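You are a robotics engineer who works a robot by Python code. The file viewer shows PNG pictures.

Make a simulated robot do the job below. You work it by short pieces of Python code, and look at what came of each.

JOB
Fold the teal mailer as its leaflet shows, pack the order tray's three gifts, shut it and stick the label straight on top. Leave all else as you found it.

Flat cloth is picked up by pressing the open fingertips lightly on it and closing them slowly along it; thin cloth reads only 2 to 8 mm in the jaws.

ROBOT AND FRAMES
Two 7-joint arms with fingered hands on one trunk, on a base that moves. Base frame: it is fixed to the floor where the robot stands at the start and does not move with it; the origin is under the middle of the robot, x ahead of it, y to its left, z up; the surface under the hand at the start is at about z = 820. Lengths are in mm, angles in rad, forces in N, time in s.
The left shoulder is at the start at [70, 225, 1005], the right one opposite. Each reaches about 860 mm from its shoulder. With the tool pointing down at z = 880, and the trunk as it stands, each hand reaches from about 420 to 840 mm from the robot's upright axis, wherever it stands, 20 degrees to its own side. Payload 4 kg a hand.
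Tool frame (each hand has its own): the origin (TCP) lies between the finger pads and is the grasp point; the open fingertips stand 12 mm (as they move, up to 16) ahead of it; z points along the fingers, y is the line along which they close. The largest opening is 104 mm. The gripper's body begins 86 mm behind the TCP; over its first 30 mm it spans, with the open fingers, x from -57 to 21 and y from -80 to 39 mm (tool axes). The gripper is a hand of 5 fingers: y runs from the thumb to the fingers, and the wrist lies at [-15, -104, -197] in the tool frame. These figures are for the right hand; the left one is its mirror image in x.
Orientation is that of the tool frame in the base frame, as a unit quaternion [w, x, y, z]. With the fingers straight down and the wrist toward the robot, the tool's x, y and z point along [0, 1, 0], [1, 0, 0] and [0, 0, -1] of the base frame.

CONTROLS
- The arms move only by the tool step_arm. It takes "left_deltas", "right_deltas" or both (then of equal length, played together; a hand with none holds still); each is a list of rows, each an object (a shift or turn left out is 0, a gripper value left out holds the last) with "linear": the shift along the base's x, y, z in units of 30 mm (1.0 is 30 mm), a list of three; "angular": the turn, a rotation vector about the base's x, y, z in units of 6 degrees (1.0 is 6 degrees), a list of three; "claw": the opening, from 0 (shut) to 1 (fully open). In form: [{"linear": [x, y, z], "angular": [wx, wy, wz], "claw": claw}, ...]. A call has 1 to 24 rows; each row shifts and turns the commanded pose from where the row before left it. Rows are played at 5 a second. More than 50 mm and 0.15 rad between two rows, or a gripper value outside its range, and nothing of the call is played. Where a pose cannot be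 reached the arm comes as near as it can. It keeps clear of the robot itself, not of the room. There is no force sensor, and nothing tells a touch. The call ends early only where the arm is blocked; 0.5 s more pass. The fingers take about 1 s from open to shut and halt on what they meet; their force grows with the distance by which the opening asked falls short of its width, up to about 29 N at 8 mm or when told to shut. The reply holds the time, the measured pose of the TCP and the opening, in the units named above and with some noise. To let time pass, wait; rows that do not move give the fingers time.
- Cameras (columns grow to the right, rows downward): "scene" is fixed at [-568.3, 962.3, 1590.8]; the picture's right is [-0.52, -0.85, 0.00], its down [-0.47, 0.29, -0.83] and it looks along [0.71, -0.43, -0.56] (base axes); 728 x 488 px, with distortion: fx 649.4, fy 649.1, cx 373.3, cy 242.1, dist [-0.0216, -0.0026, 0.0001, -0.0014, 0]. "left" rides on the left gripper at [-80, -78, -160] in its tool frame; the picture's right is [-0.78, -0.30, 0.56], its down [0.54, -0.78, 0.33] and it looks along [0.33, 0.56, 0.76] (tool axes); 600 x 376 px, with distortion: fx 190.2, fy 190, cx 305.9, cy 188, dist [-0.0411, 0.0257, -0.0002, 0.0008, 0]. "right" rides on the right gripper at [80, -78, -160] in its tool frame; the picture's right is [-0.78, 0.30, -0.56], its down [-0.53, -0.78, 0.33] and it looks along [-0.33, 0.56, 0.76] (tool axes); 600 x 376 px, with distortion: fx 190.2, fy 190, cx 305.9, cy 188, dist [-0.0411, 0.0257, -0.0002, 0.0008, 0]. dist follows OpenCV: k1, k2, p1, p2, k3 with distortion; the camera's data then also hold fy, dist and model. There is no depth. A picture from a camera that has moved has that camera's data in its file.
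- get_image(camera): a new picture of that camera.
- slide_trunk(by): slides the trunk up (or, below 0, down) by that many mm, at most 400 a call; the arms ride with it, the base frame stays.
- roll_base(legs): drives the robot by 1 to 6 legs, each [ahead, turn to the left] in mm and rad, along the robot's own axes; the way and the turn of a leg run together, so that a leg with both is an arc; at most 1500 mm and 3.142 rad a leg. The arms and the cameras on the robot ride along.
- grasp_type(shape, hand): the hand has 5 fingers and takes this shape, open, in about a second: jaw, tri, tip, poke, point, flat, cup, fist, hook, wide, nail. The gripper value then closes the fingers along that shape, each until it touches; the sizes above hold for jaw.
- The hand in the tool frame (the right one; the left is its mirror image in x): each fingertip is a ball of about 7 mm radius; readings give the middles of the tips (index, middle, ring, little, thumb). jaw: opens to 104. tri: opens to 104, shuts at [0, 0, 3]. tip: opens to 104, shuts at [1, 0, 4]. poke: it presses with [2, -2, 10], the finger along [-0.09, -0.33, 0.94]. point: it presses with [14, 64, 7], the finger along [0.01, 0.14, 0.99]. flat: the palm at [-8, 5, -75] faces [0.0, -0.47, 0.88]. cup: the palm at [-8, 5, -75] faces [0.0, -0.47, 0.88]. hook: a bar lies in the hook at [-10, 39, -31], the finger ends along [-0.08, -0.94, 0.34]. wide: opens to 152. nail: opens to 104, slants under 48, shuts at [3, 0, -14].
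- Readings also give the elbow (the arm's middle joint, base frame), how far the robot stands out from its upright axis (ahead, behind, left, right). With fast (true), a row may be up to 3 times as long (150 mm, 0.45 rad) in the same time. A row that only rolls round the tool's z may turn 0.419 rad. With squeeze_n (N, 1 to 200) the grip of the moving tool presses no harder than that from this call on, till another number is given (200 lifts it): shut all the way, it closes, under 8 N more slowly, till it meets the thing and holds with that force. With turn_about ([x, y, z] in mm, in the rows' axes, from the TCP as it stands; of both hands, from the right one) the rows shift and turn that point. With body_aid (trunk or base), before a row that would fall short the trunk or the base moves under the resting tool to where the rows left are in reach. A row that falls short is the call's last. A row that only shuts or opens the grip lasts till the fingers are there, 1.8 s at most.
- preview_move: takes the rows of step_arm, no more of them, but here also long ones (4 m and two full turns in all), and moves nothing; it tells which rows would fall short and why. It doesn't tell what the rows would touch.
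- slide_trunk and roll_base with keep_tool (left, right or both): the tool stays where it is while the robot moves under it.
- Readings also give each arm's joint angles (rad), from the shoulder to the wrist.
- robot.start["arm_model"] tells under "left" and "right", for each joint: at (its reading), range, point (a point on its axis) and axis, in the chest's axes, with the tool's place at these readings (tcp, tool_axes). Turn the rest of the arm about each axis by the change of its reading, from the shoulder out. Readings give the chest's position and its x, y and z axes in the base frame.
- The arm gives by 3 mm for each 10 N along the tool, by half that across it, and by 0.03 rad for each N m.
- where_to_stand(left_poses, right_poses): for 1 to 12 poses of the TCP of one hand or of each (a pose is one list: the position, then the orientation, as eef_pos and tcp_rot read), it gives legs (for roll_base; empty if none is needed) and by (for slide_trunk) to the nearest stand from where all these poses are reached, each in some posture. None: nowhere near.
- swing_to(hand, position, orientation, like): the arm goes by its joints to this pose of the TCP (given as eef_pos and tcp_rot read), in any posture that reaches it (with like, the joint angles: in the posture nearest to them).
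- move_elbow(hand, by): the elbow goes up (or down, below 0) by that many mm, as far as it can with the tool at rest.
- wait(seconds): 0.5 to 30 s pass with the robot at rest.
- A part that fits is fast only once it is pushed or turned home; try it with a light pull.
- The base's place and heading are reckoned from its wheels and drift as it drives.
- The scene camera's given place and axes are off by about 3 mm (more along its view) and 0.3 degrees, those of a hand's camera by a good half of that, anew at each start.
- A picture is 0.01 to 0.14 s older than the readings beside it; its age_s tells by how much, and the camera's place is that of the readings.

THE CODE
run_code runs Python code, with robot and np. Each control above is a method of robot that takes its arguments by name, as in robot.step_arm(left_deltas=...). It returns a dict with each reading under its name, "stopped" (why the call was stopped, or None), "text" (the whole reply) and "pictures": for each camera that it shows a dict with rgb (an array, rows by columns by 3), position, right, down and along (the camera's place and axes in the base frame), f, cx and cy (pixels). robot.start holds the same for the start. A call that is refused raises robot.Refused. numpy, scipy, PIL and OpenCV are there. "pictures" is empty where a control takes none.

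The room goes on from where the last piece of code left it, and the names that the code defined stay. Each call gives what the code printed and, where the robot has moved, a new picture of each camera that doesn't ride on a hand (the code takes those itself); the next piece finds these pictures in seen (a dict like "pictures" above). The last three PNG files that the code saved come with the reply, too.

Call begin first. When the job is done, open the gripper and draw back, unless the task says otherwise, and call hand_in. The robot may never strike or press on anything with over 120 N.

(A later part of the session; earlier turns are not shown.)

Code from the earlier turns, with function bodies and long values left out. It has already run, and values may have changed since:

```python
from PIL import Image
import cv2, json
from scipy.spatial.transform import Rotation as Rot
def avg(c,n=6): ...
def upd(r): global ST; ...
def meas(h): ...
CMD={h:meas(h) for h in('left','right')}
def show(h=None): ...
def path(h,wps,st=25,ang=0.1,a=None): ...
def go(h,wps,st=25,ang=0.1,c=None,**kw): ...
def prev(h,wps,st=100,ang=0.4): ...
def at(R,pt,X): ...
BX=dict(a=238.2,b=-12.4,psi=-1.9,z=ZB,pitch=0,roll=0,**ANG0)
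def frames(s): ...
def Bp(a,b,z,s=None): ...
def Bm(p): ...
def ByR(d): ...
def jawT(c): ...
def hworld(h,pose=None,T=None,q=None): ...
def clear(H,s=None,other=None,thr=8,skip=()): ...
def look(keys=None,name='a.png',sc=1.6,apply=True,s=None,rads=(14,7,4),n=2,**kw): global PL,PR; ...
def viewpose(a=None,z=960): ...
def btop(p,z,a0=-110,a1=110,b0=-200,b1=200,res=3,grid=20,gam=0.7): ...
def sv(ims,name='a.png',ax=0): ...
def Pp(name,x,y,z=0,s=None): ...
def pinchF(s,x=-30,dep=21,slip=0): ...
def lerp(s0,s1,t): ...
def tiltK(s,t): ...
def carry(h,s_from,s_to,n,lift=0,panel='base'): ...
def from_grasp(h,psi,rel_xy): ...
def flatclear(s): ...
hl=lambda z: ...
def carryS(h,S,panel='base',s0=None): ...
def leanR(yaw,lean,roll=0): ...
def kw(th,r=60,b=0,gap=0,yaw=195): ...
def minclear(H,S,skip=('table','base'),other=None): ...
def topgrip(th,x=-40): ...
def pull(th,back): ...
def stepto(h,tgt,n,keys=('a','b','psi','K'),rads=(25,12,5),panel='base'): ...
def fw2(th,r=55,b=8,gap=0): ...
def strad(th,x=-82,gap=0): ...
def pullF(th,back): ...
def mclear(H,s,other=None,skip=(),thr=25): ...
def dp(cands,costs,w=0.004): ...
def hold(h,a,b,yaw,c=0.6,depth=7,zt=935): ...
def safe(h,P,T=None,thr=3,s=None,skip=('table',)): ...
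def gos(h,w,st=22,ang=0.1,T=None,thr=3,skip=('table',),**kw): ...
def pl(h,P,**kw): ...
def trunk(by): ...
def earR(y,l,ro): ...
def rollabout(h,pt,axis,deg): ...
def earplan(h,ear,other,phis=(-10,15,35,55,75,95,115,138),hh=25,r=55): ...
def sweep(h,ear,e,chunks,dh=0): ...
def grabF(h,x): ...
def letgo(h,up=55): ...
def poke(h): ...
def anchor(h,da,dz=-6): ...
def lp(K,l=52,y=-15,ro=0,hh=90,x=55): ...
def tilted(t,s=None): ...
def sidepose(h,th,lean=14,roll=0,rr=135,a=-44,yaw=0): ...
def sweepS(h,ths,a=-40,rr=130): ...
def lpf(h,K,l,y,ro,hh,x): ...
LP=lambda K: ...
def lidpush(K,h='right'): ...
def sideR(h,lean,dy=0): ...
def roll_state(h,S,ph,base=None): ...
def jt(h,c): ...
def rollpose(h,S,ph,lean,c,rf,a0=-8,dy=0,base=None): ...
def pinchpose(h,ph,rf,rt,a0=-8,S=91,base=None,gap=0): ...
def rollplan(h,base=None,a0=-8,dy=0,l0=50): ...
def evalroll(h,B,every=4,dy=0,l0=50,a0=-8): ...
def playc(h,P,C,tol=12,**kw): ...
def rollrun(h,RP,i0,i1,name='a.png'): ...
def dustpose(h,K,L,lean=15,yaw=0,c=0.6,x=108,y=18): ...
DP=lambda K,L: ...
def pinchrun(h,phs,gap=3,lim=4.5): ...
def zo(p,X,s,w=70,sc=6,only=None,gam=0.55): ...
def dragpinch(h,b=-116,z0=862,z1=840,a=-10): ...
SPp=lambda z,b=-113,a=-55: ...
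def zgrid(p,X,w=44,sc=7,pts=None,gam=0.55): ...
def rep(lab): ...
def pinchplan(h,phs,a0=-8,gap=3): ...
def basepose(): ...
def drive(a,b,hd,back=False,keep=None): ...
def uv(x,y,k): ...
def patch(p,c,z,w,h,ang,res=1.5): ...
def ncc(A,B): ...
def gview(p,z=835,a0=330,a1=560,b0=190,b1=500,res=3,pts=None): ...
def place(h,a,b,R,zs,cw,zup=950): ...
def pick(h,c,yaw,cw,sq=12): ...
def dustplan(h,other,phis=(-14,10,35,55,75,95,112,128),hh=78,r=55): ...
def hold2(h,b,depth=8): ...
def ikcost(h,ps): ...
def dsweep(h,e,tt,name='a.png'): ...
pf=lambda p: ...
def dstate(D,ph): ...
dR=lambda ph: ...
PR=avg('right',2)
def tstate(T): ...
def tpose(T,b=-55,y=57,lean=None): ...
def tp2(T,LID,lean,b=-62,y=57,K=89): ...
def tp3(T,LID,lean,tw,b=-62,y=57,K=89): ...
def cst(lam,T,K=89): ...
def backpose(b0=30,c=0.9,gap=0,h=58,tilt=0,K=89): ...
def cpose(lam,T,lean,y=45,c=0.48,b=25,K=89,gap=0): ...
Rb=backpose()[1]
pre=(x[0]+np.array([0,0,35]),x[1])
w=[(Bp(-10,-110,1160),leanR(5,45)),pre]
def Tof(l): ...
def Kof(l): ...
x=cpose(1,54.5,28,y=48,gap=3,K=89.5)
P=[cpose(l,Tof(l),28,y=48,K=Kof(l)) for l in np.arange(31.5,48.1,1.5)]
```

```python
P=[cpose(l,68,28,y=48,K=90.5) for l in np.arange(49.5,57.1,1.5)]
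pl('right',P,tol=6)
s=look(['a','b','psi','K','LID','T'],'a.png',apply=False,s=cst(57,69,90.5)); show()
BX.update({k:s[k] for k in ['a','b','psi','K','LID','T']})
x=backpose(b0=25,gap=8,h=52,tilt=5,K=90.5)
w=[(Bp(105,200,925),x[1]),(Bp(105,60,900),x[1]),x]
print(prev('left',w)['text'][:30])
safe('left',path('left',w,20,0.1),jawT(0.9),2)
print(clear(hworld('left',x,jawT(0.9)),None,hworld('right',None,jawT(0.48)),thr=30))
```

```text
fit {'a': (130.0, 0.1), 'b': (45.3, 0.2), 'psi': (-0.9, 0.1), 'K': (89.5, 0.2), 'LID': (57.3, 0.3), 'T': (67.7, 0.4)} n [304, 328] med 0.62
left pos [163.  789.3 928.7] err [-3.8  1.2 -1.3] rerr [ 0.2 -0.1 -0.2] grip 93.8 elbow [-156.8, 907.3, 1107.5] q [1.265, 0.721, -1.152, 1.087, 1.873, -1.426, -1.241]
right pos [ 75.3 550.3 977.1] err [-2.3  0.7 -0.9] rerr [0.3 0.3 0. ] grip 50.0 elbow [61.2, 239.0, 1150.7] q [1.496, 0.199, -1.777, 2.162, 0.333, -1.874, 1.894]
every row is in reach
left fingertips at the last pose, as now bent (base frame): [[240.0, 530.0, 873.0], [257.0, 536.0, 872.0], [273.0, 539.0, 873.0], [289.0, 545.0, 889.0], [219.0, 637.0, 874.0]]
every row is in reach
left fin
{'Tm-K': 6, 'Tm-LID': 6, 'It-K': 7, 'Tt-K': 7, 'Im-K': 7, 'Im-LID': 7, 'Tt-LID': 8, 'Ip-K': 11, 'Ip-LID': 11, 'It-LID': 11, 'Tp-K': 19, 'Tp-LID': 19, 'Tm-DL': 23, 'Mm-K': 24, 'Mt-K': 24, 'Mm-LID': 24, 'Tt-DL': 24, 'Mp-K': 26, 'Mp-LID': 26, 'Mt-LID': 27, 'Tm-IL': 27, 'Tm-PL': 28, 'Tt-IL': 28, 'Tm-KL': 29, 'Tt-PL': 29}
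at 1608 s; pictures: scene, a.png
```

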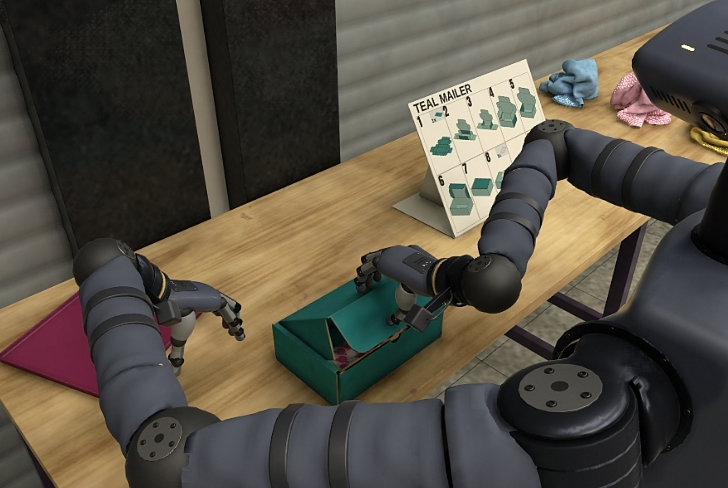

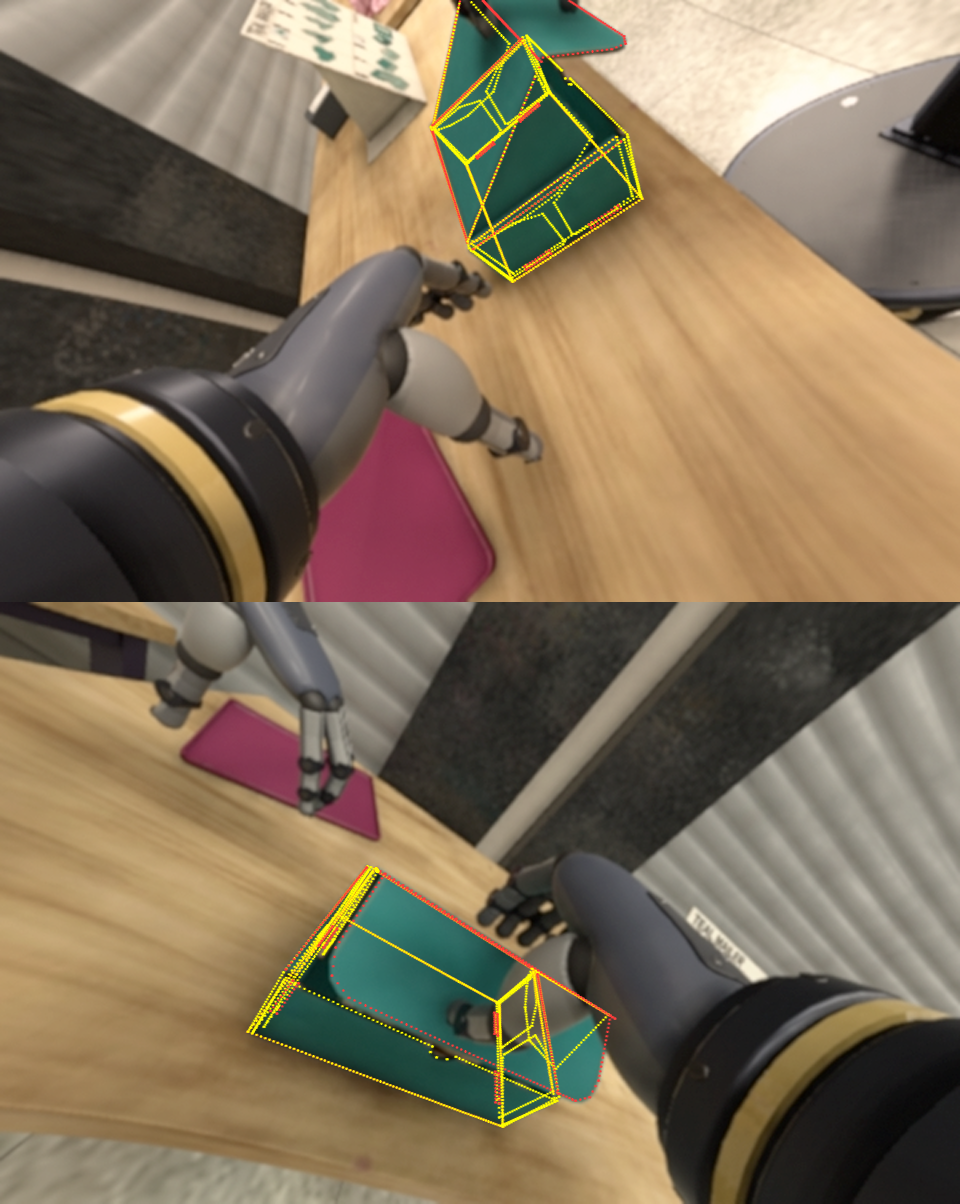

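```python
go('left',w,st=18,tol=9)
s=look(['a','b','psi','K','LID','T'],'a.png',apply=False); show()
print(clear(hworld('left',meas('left'),jawT(0.9)),s,hworld('right',None,jawT(0.48)),thr=12))
p,R=meas('left');print(np.round([Bm(p+R@t) for t in jt('left',0.9)],1))
```

```text
fit {'a': (129.7, 0.1), 'b': (46.0, 0.1), 'psi': (-1.0, 0.1), 'K': (90.2, 0.1), 'LID': (56.1, 0.2), 'T': (68.6, 0.8)} n [149, 303] med 0.4
left pos [234.8 584.4 875.8] err [-0.2  1.7 -1.1] rerr [0.1 0.2 0. ] grip 93.8 elbow [-64.6, 765.8, 1093.0] q [1.255, 0.192, -1.215, 0.737, 1.752, -1.285, -1.093]
right pos [ 75.2 550.6 977.1] err [-2.4  1.  -0.9] rerr [ 0.5  0.3 -0.1] grip 49.3 elbow [58.9, 237.9, 1154.7] q [1.482, 0.195, -1.798, 2.154, 0.312, -1.869, 1.906]
{'Tm-K': 7, 'Tt-K': 7, 'Tm-LID': 7, 'Im-K': 8, 'It-K': 8, 'Im-LID': 9, 'Tt-LID': 10}
[[ 91.8 -27.6 871.9]
 [108.7 -26.7 870.4]
 [126.  -26.8 872.9]
 [142.6 -27.1 889.4]
 [ 92.1  81.1 873.2]]
at 1611 s; pictures: scene, a.png
```

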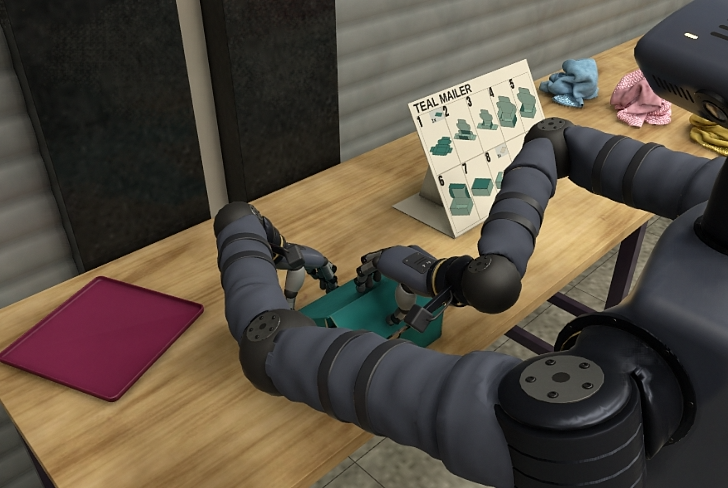

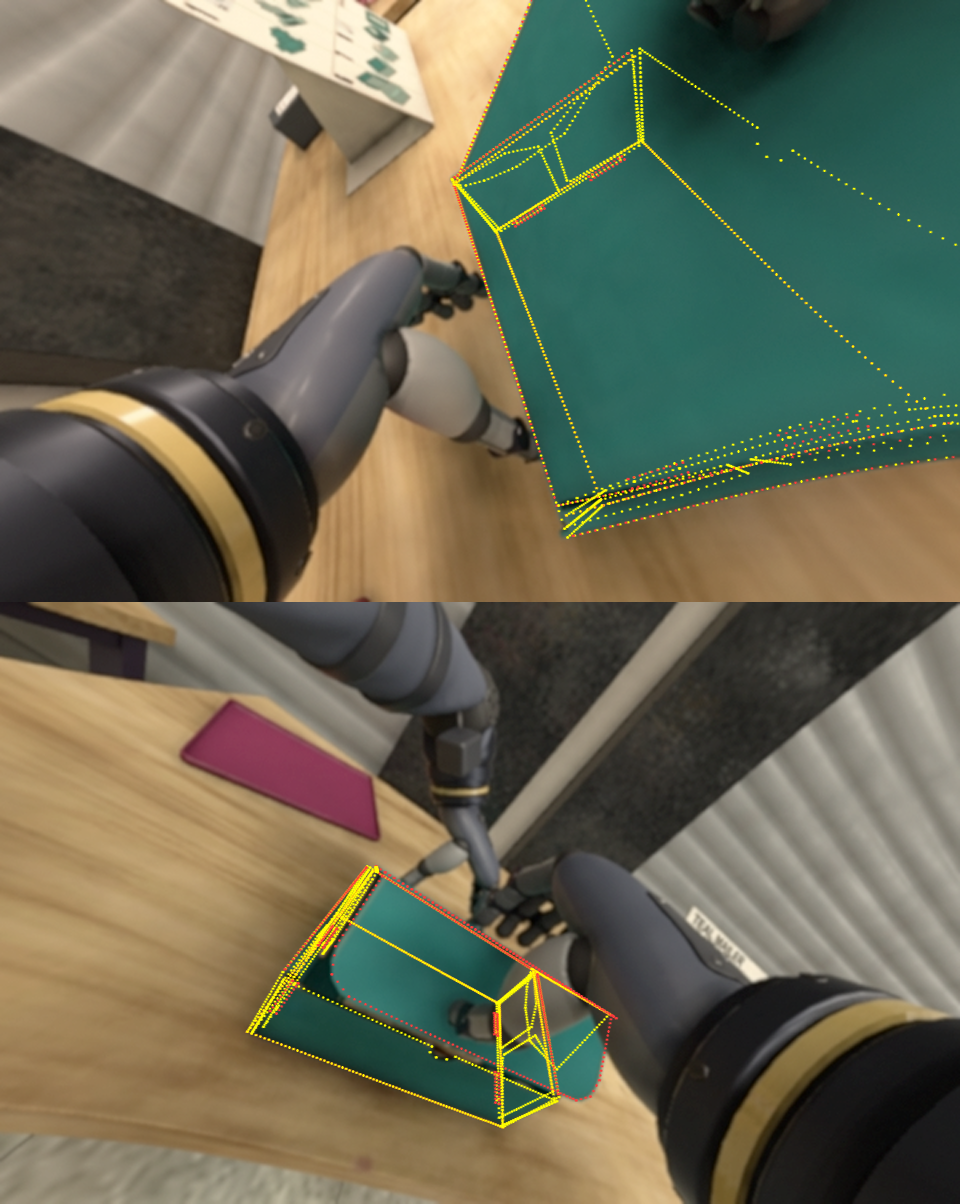

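```python
BX.update(a=129.9,b=45.7,psi=-1.0)
p,R=CMD['left']; go('left',[(p+(Bp(-6,0,0)-Bp(0,0,0)),R)],st=3,tol=6)
from scipy.optimize import brentq
def fgap(x,s,c=0.48):
    Fi=np.linalg.inv(frames(s)['LID']); X=x[0]+x[1]@np.array(jawT(c)[0],float); v=Fi[:3,:3]@X+Fi[:3,3]; return -v[2]-8.25,v[1]
def c2pose(lam,T,y=48,K=89.5,g=1.5,lmax=28):
    s=cst(lam,T,K)
    f=lambda l: fgap(cpose(lam,T,l,y=y,K=K),s)[0]-g
    l=brentq(f,0,60); l=max(l,lmax) if lmax else l
    return cpose(lam,T,l,y=y,K=K),l
seq=[(57.3,71),(57.6,74),(58,77),(58.3,80),(58.6,83),(59,86),(59.3,89),(59.6,92)]
P=[]
for l,T in seq:
    x,le=c2pose(l,T);P.append(x);print(l,T,round(le,1),np.round(fgap(x,cst(l,T)),1))
pl('right',P,tol=6)
s=look(['a','b','psi','F','K','LID','T'],'a.png',apply=False,s=cst(59.6,92,89.5)); show()
print(np.round(Bm(Pp('T',0,69,-1.25,s)),1),np.round(Bm(Pp('F',0,76.5,1.25,s)),1))
```

```text
57.3 71 28 [  4.8 140.4]
57.6 74 28 [  3.5 137.8]
58 77 28 [  2.2 135.1]
58.3 80 28.1 [  1.1 132.5]
58.6 83 29.8 [  1.2 131.4]
59 86 31.4 [  1.2 130.2]
59.3 89 32.7 [  1.2 128.7]
59.6 92 33.8 [  1.2 127. ]
fit {'a': (130.5, 0.1), 'b': (46.0, 0.1), 'psi': (-0.9, 0.1), 'F': (87.6, 0.4), 'K': (89.0, 0.2), 'LID': (60.6, 0.2), 'T': (87.1, 0.8)} n [161, 258] med 0.42
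left pos [227.7 583.9 877. ] err [-1.4  2.5  0.1] rerr [0.1 0.2 0. ] grip 93.4 elbow [-66.6, 767.8, 1091.6] q [1.244, 0.216, -1.215, 0.792, 1.747, -1.278, -1.066]
right pos [ 86.  553.6 957.6] err [-0.7  1.4  0.2] rerr [0.1 0.3 0.2] grip 49.9 elbow [59.6, 245.4, 1140.4] q [1.445, 0.175, -1.901, 2.114, 0.154, -1.873, 1.95]
[-89.4   0.1 918.2] [-77.3   0.1 898. ]
at 1614 s; pictures: scene, a.png
```

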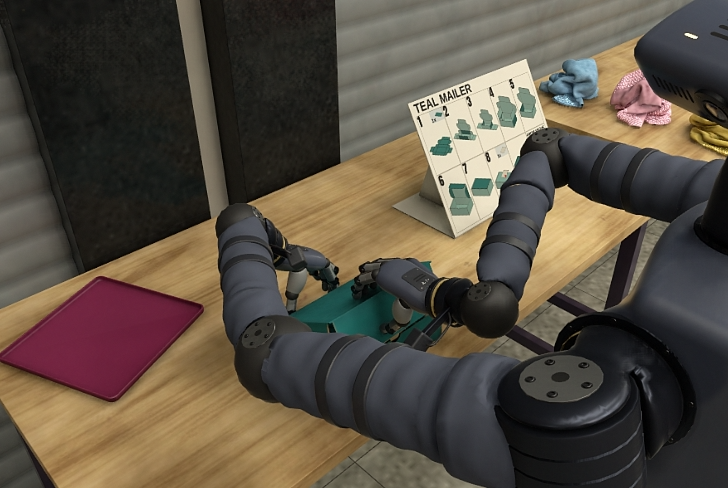

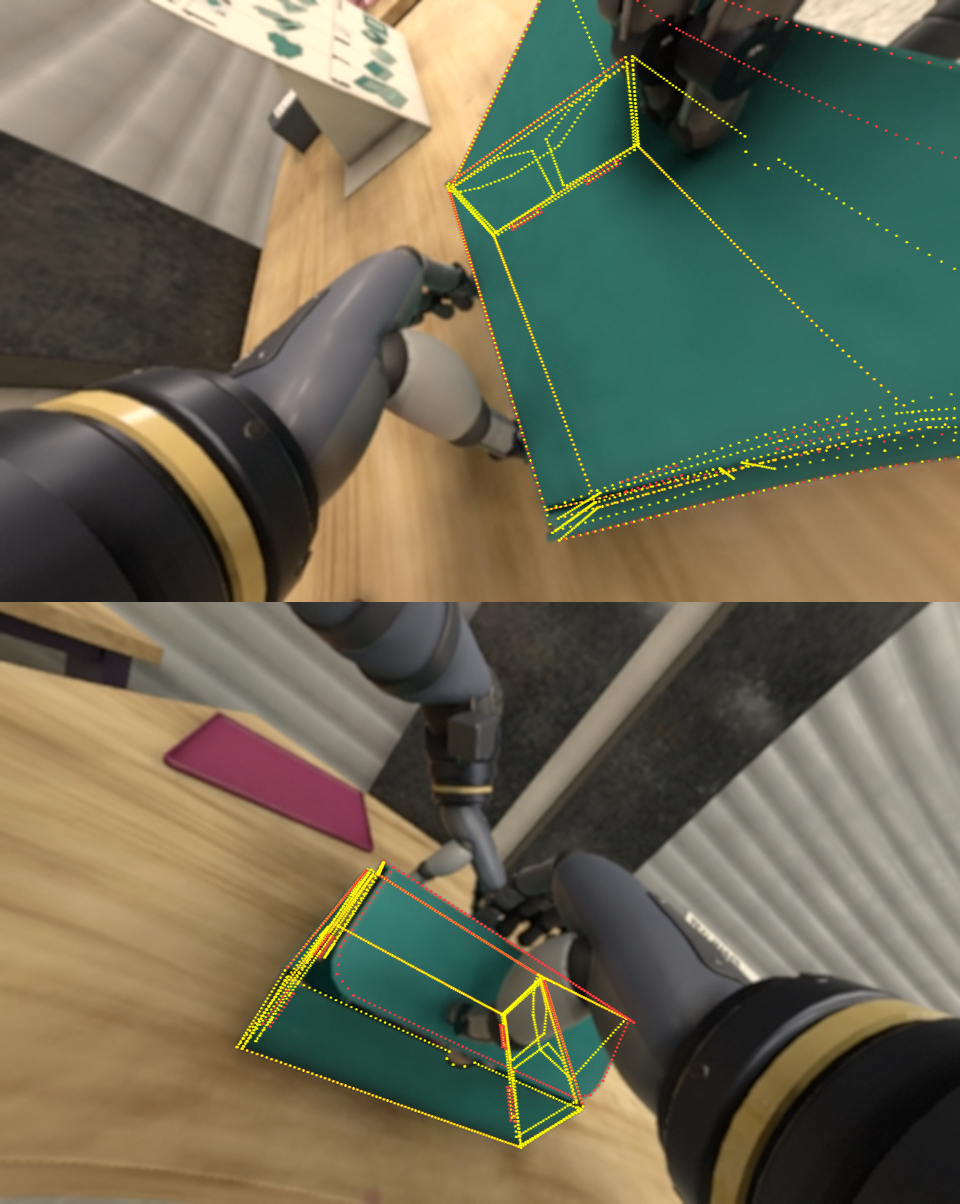

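```python
seq=[(59.8,94),(60,96),(60.2,98),(60.4,100),(60.6,102),(60.8,104)]
P=[]
for l,T in seq:
    x,le=c2pose(l,T);P.append(x)
pl('right',P,tol=6)
s=look(['a','b','psi','F','K','LID','T'],'a.png',apply=False,s=dict(s,T=99,LID=61.8)); show()
tip=Pp('T',0,69,-1.25,s);ft=Pp('F',0,76.5,1.25,s);hg=Pp('LID',0,0,0,s)
print(np.round(Bm(tip),1),np.round(Bm(ft),1),'radii',np.linalg.norm(tip-hg),np.linalg.norm(ft-hg))
Image.fromarray(cv2.resize(PR['rgb'][150:376,100:420].astype(np.uint8),None,fx=3,fy=3,interpolation=cv2.INTER_CUBIC)).save('b.png')
```

```text
fit {'a': (130.2, 0.1), 'b': (45.6, 0.1), 'psi': (-0.9, 0.1), 'F': (87.8, 0.4), 'K': (88.5, 0.1), 'LID': (62.2, 0.2), 'T': (98.4, 0.8)} n [157, 246] med 0.2
left pos [227.8 584.  877. ] err [-1.3  2.6  0.1] rerr [0.2 0.1 0. ] grip 92.9 elbow [-66.6, 767.8, 1091.6] q [1.244, 0.216, -1.215, 0.791, 1.747, -1.278, -1.066]
right pos [ 92.8 553.6 950.4] err [-1.1 -0.1  0.7] rerr [0.3 0.1 0.1] grip 49.1 elbow [56.5, 246.0, 1132.1] q [1.431, 0.169, -1.932, 2.086, 0.101, -1.868, 1.963]
[-77.4  -0.2 908.3] [-77.4  -0.2 898. ] radii 155.93229844424766 155.74535067920684
at 1615 s; pictures: scene, a.png, b.png
```

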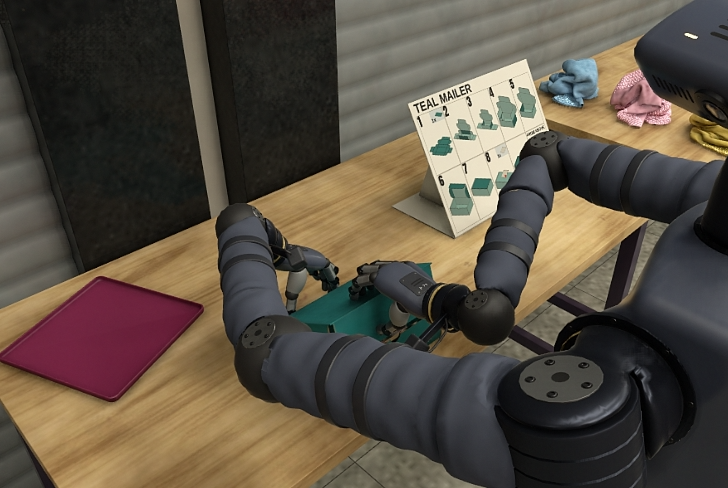

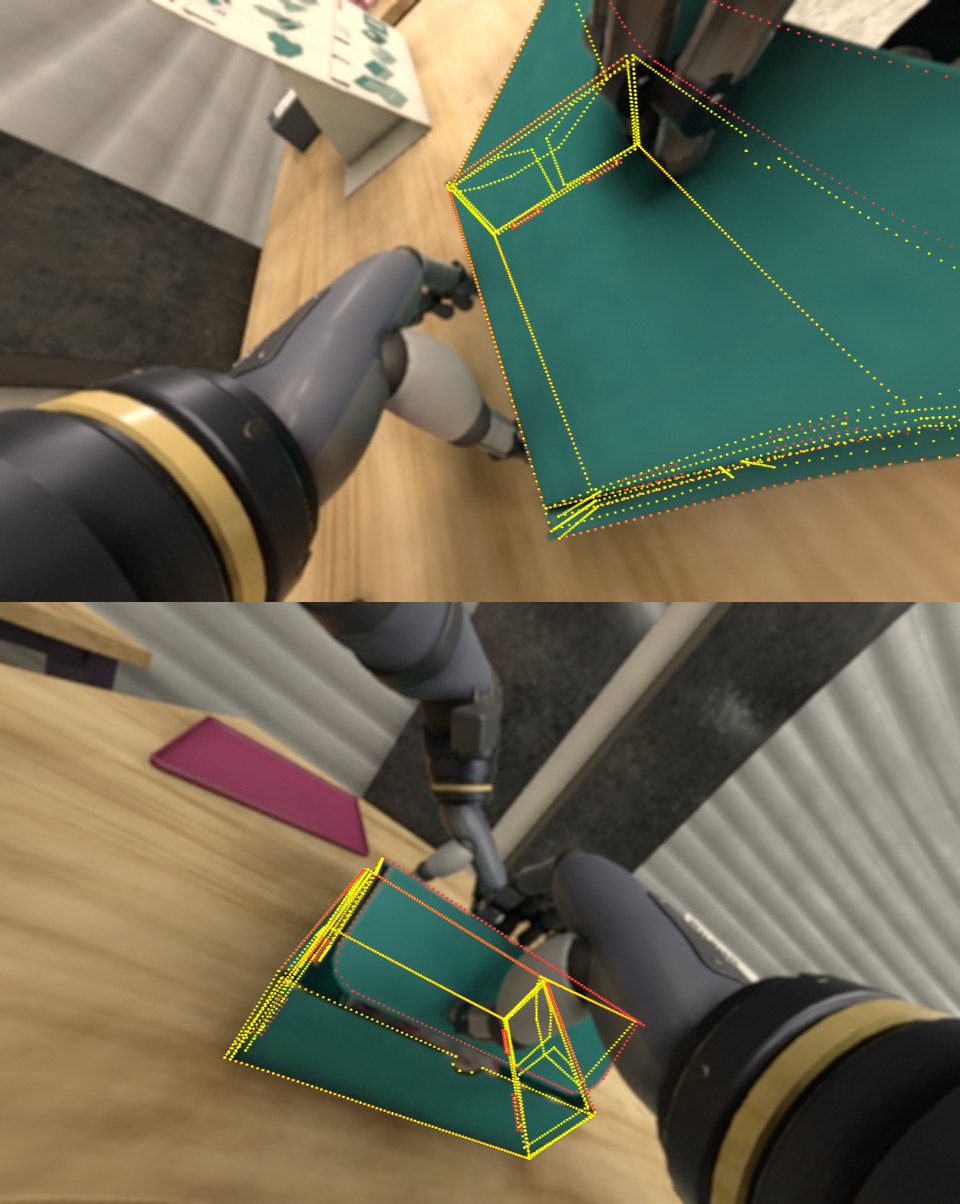

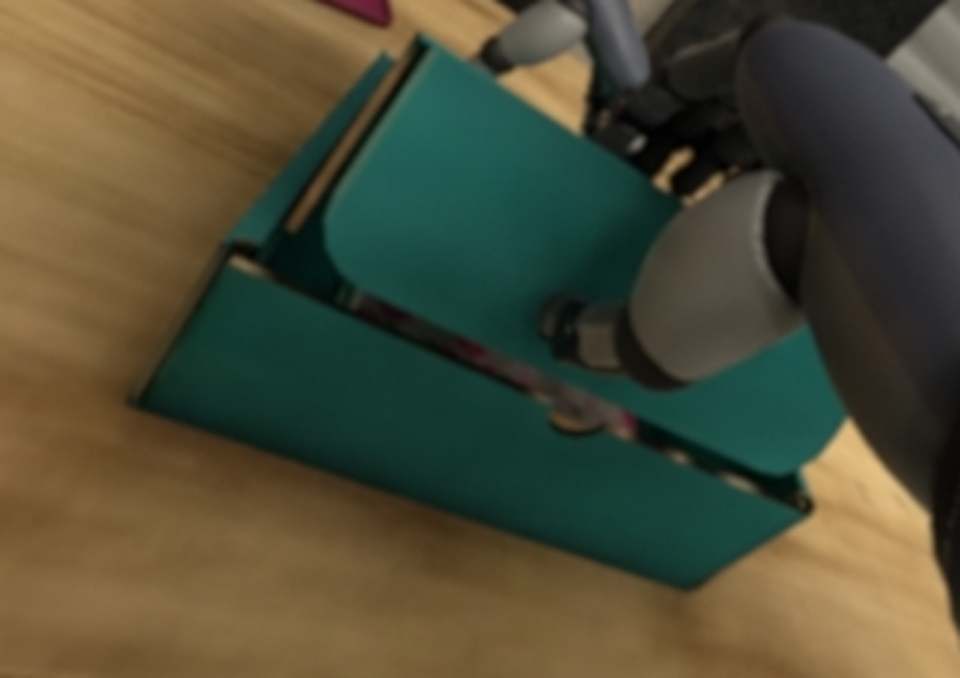

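```python
seq=[(61,105.5),(61.2,107),(62,107),(63,107),(64,107),(65,107),(66,106.5),(67,106)]
P=[]
for l,T in seq:
    x,le=c2pose(l,T);P.append(x)
print(clear(hworld('right',P[-1],jawT(0.48)),dict(s,LID=68.3,T=100),None,thr=10))
pl('right',P,tol=5)
s=look(['a','b','psi','F','K','LID','T'],'a.png',apply=False,s=dict(s,T=100,LID=68.4)); show()
tip=Pp('T',0,69,-1.25,s);ft=Pp('F',0,76.5,1.25,s);hg=Pp('LID',0,0,0,s)
print(np.round(Bm(tip),1),np.round(Bm(ft),1),'radii',np.linalg.norm(tip-hg),np.linalg.norm(ft-hg))
Image.fromarray(cv2.resize(PR['rgb'][150:376,100:420].astype(np.uint8),None,fx=3,fy=3,interpolation=cv2.INTER_CUBIC)).save('b.png')
```

```text
{'Tt-T': -4, 'Mt-LID': 0, 'It-LID': 0, 'Rt-LID': 3, 'Tt-F': 5, 'Lt-LID': 9}
fit {'a': (130.5, 0.1), 'b': (45.2, 0.1), 'psi': (-1.0, 0.1), 'F': (87.8, 0.4), 'K': (89.8, 0.1), 'LID': (67.1, 0.1), 'T': (102.2, 1.2)} n [166, 248] med 0.15
left pos [229.  584.5 876. ] err [-0.1  3.1 -0.9] rerr [0.2 0.1 0. ] grip 91.6 elbow [-67.5, 771.7, 1091.9] q [1.26, 0.222, -1.251, 0.792, 1.782, -1.265, -1.068]
right pos [ 89.3 552.5 934.5] err [-1.7 -0.6 -0.7] rerr [0.3 0.2 0.3] grip 49.6 elbow [53.6, 252.3, 1120.3] q [1.389, 0.141, -2.021, 2.061, -0.045, -1.922, 2.007]
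[-74.3  -0.5 890.5] [-77.   -0.5 898. ] radii 151.55314767114058 153.98851258508466
at 1618 s; pictures: scene, a.png, b.png
```

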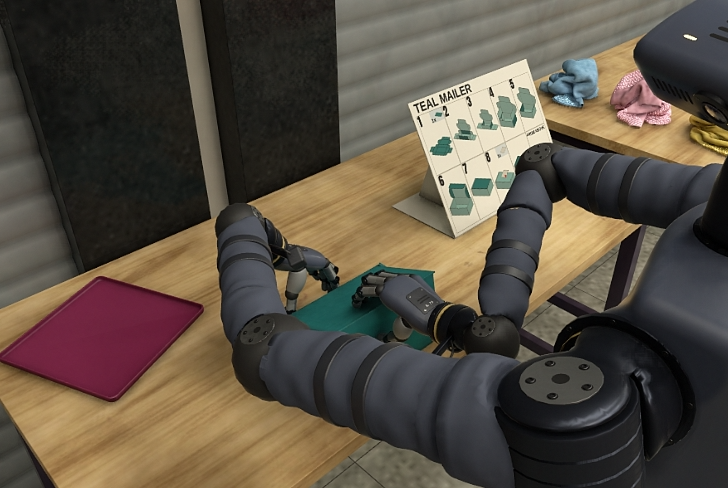

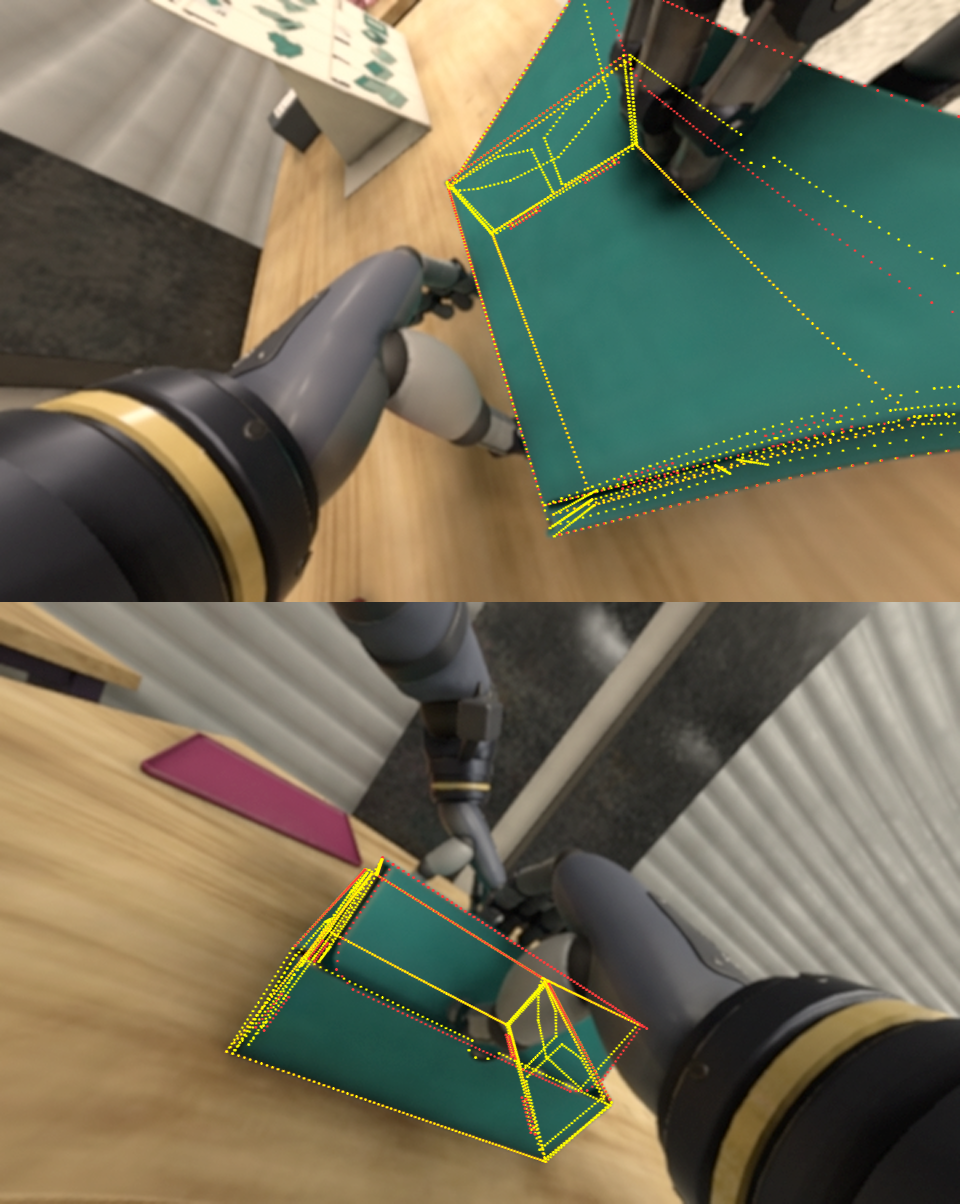

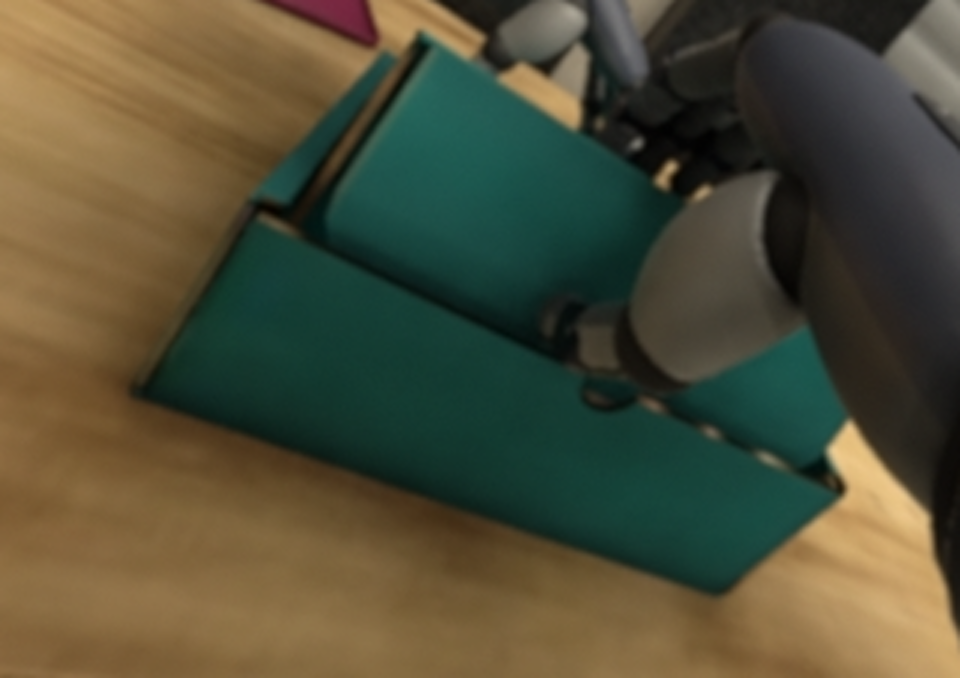

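```python
BX.update({k:s[k] for k in ['a','b','psi','F','K','LID','T']})
g,yf=fgap(CMD['right'],s); print(g,yf,fgap(meas('right'),s))
def c3pose(lam,lean,y=None,K=89.5,b=31,gap=0):
    return at(leanR(0,lean),jawT(0.48)[0],Pp('LID',-b,yf if y is None else y,-(8.25+gap),cst(lam,95,K)))
seq=[(67.5,37),(68,34),(68.5,31),(69,28),(69.5,25),(70,22),(71.5,20),(73,18),(74.5,16),(76,14),(77.5,13),(79,12),(80.5,11)]
P=[c3pose(l,le) for l,le in seq]
print(np.round(P[0][0]-CMD['right'][0],1),np.degrees(Rot.from_matrix(P[0][1]@CMD['right'][1].T).magnitude()))
print(prev('right',P)['text'][:30])
for x,(l,le) in list(zip(P,seq))[::3]: print(l,clear(hworld('right',x,jawT(0.48)),cst(l,97),hworld('left',None,jawT(0.9)),thr=10))
pl('right',P,tol=6)
s=look(['a','b','psi','F','K','LID'],'a.png',apply=False,s=cst(80.5,94,89.5)); show()
Image.fromarray(cv2.resize(PR['rgb'][150:376,100:420].astype(np.uint8),None,fx=3,fy=3,interpolation=cv2.INTER_CUBIC)).save('b.png')
```

```text
1.0997618657995645 115.12663465422239 (np.float64(-0.24631027520899806), np.float64(116.46865320315393))
[-1.9 -0.9 -0. ] 4.498537784794535
every row is in reach
right fingertips at the last pose, as now bent (base frame): [[106.0, 562.0, 926.0], [109.0, 546.0, 926.0], [112.0, 530.0, 930.0], [114.0, 515.0, 942.0], [44.0, 543.0, 915.0]]
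every row is in reach
right fi
67.5 {'Tt-T': -3, 'Mt-LID': -1, 'It-LID': -1, 'Rt-LID': 2, 'Tt-F': 6, 'Lt-LID': 9}
69 {'Mt-LID': 0, 'It-LID': 0, 'Rt-LID': 3, 'Tt-T': 6}
71.5 {'Mt-LID': 0, 'It-LID': 0, 'Rt-LID': 3}
76 {'Mt-LID': 0, 'It-LID': 0, 'Rt-LID': 4}
80.5 {'Mt-LID': 0, 'It-LID': 0, 'Rt-LID': 4}
fit {'a': (128.6, 0.2), 'b': (44.3, 0.1), 'psi': (-0.8, 0.1), 'F': (85.6, 0.5), 'K': (89.6, 0.1), 'LID': (81.3, 0.1)} n [186, 211] med 0.34
left pos [228.4 583.7 875.9] err [-0.7  2.3 -1. ] rerr [0.2 0.1 0. ] grip 93.0 elbow [-68.5, 771.1, 1095.2] q [1.255, 0.222, -1.253, 0.794, 1.78, -1.258, -1.068]
right pos [ 75.5 549.4 924.4] err [-0.7 -0.1 -0.1] rerr [0.1 0.1 0.3] grip 49.9 elbow [53.9, 221.0, 1124.3] q [1.374, 0.251, -1.696, 2.037, 0.506, -1.696, 1.782]
at 1621 s; pictures: scene, a.png, b.png
```

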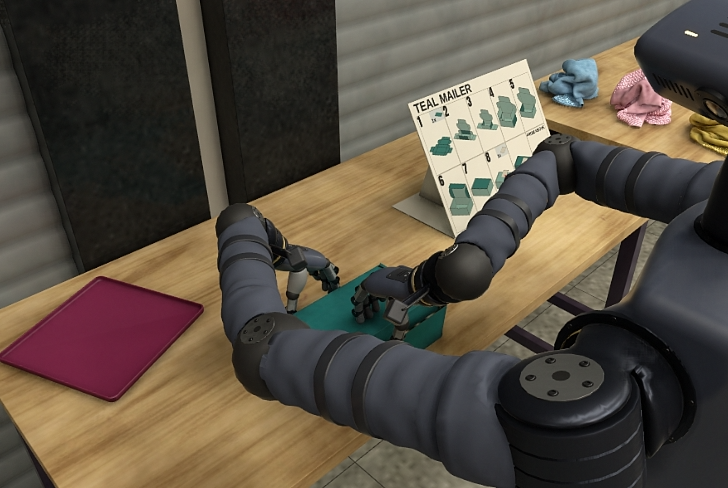

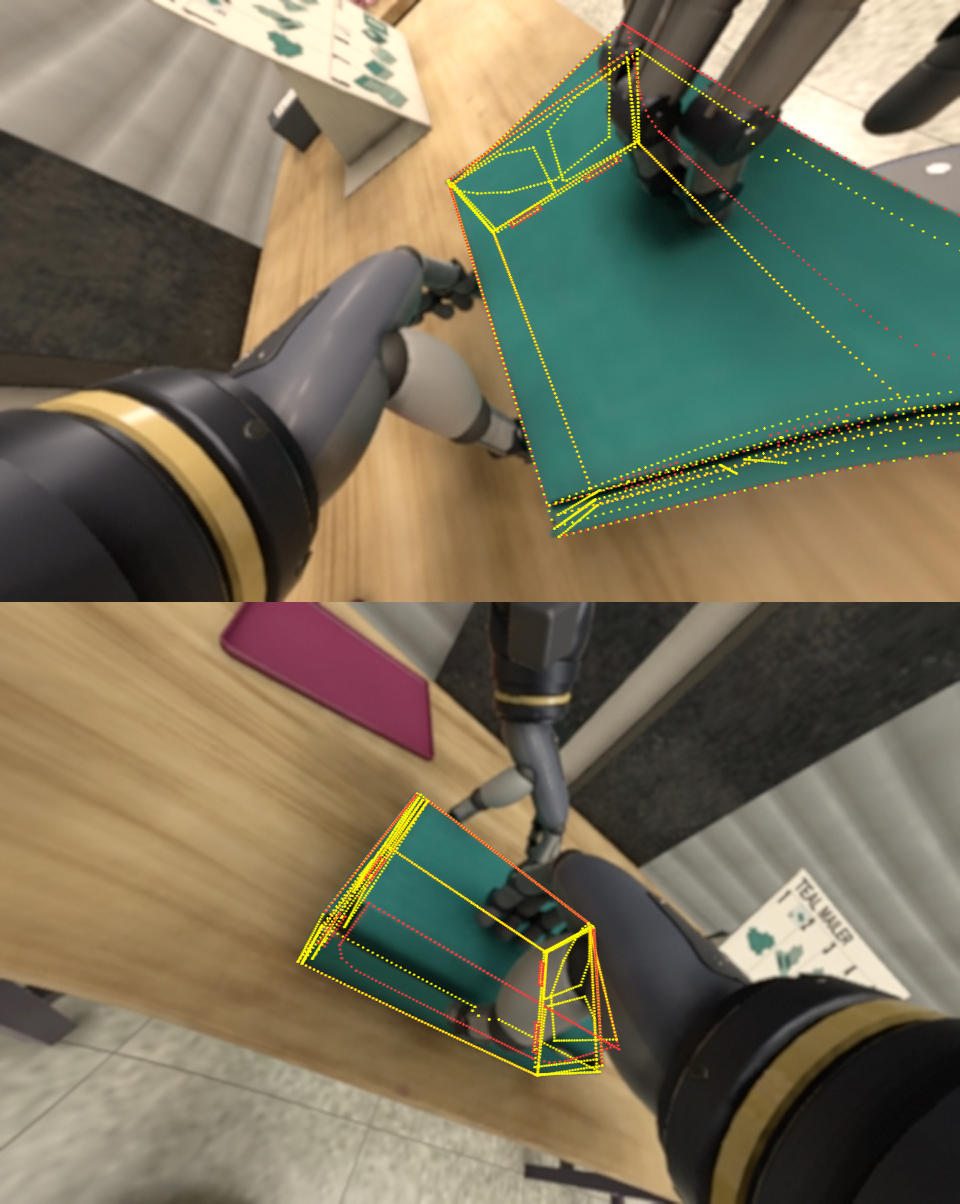

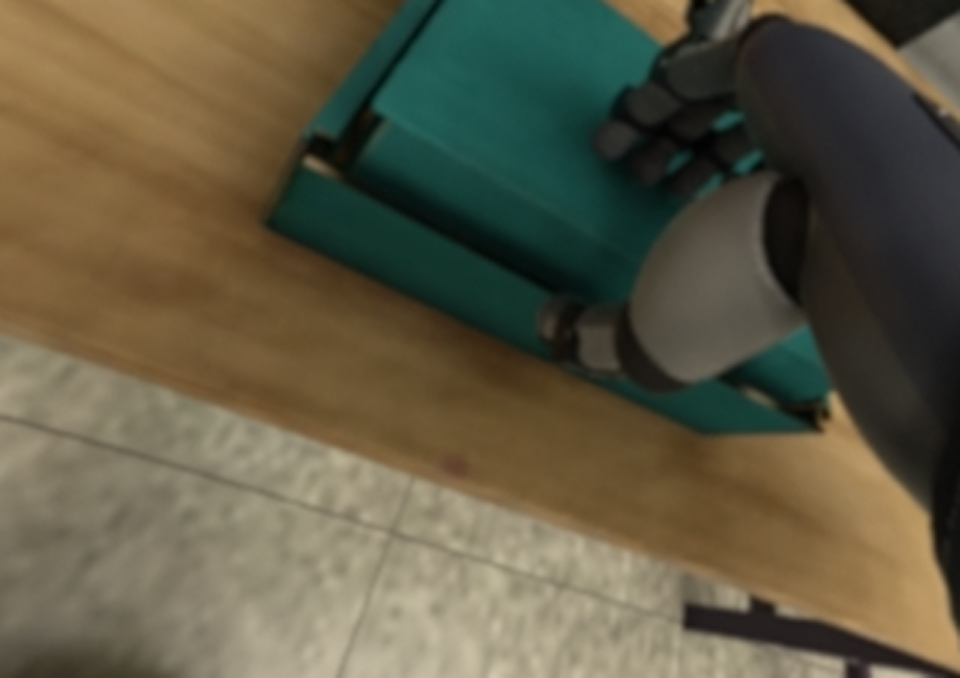

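```python
BX.update({k:s[k] for k in ['a','b','psi','F','K','LID']})
P=[c3pose(l,10) for l in [82,83.5,85,86.5,88,89,90,91]]
print(clear(hworld('right',P[-1],jawT(0.48)),cst(91,90),hworld('left',None,jawT(0.9)),thr=14))
pl('right',P,tol=6)
upd(robot.wait(seconds=2))
s=look(['a','b','psi','F','K','LID'],'a.png',apply=False,s=cst(90.5,88,89.5)); show()
Image.fromarray(cv2.resize(PR['rgb'][100:326,120:440].astype(np.uint8),None,fx=3,fy=3,interpolation=cv2.INTER_CUBIC)).save('b.png')
```

```text
{'It-LID': 0, 'Mt-LID': 0, 'Rt-LID': 4, 'Mm-LID': 11, 'Im-LID': 11, 'Tt-F': 12}
fit {'a': (127.8, 0.2), 'b': (44.3, 0.1), 'psi': (-0.8, 0.1), 'F': (85.6, 0.5), 'K': (89.0, 0.2), 'LID': (85.2, 0.6)} n [146, 185] med 0.38
left pos [228.4 583.8 876. ] err [-0.7  2.4 -0.9] rerr [0.2 0.1 0. ] grip 93.0 elbow [-68.5, 771.1, 1095.2] q [1.257, 0.223, -1.253, 0.796, 1.78, -1.26, -1.066]
right pos [ 69.9 549.5 904.3] err [-1.5  2.3  0.2] rerr [ 0.3 -0.2 -0. ] grip 50.1 elbow [53.6, 219.9, 1113.3] q [1.353, 0.251, -1.735, 2.032, 0.482, -1.677, 1.808]
at 1625 s; pictures: scene, a.png, b.png
```

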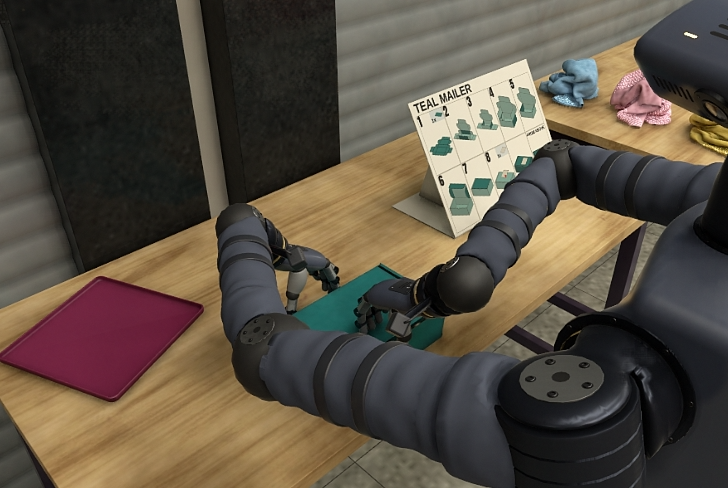

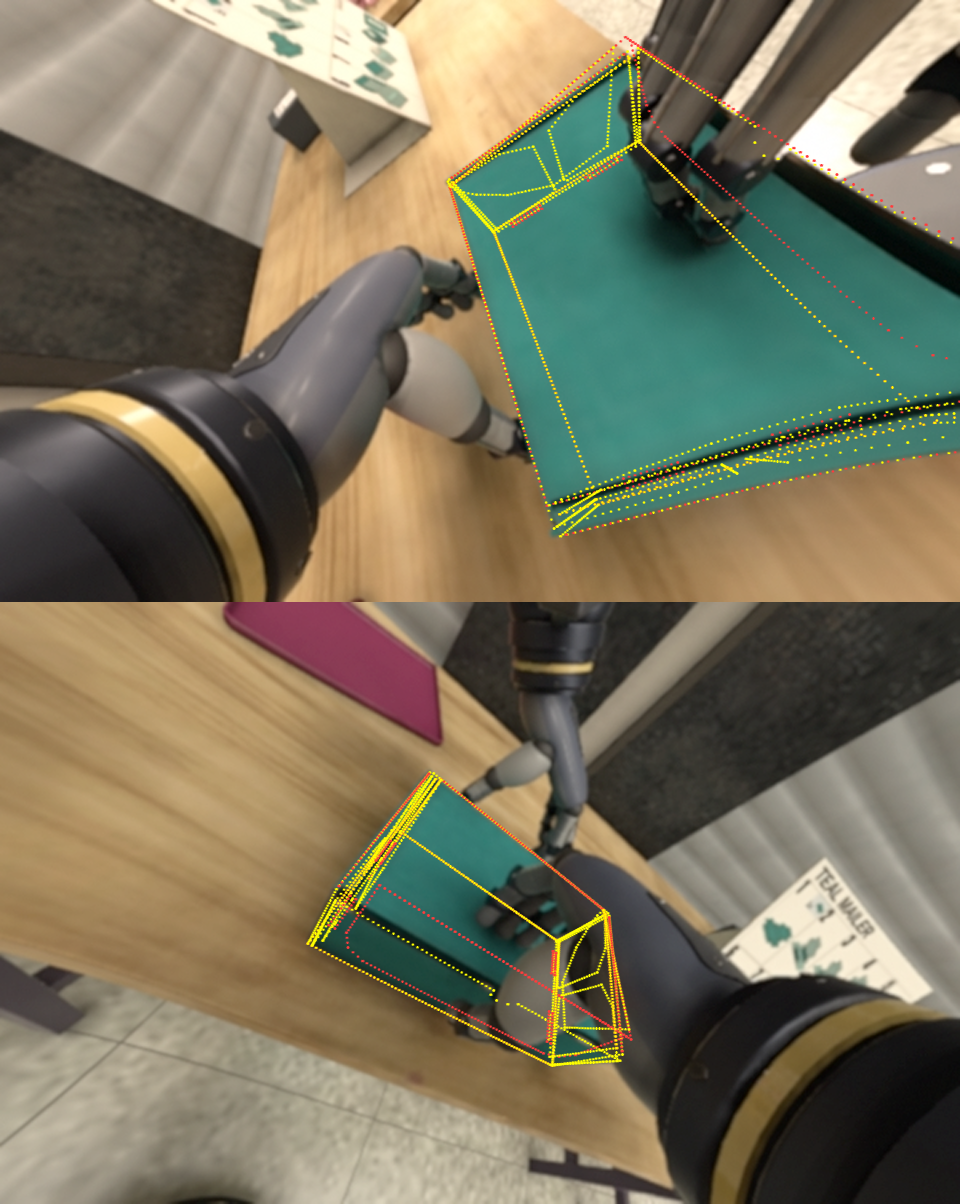

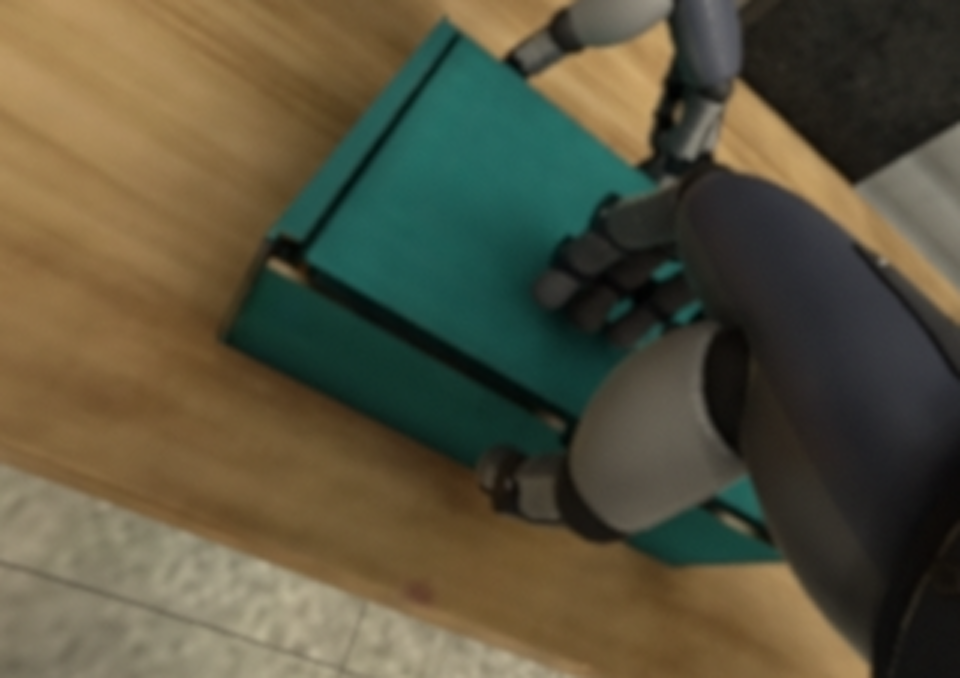

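```python
BX.update({k:s[k] for k in ['a','b','psi','F','K']}); BX.update(LID=91,T=88)
p,R=CMD['right']
go('right',[(p+np.array([0,0,12]),R)],st=2,tol=6)
go('right',[(Bp(-150,10,950),leanR(0,30))],st=15,tol=6)
upd(robot.wait(seconds=3))
PL=avg('left',3);PR=avg('right',3)
Image.fromarray(np.vstack([cv2.resize(PL['rgb'].astype(np.uint8),None,fx=1.6,fy=1.6,interpolation=cv2.INTER_CUBIC),cv2.resize(PR['rgb'][80:306,120:480].astype(np.uint8),None,fx=960/360,fy=960/360,interpolation=cv2.INTER_CUBIC)])).save('b.png')
show()
```

```text
left pos [228.1 582.9 876.3] err [-1.   1.5 -0.6] rerr [0.2 0.1 0. ] grip 93.0 elbow [-68.5, 771.1, 1095.2] q [1.258, 0.223, -1.253, 0.796, 1.782, -1.26, -1.066]
right pos [ -5.6 517.5 948.5] err [-1.9  1.5 -1.5] rerr [0.3 0.4 0. ] grip 50.1 elbow [41.5, 325.2, 1225.5] q [1.721, -0.08, -2.138, 2.339, 0.557, -2.009, 2.494]
at 1631 s; pictures: scene, b.png
```

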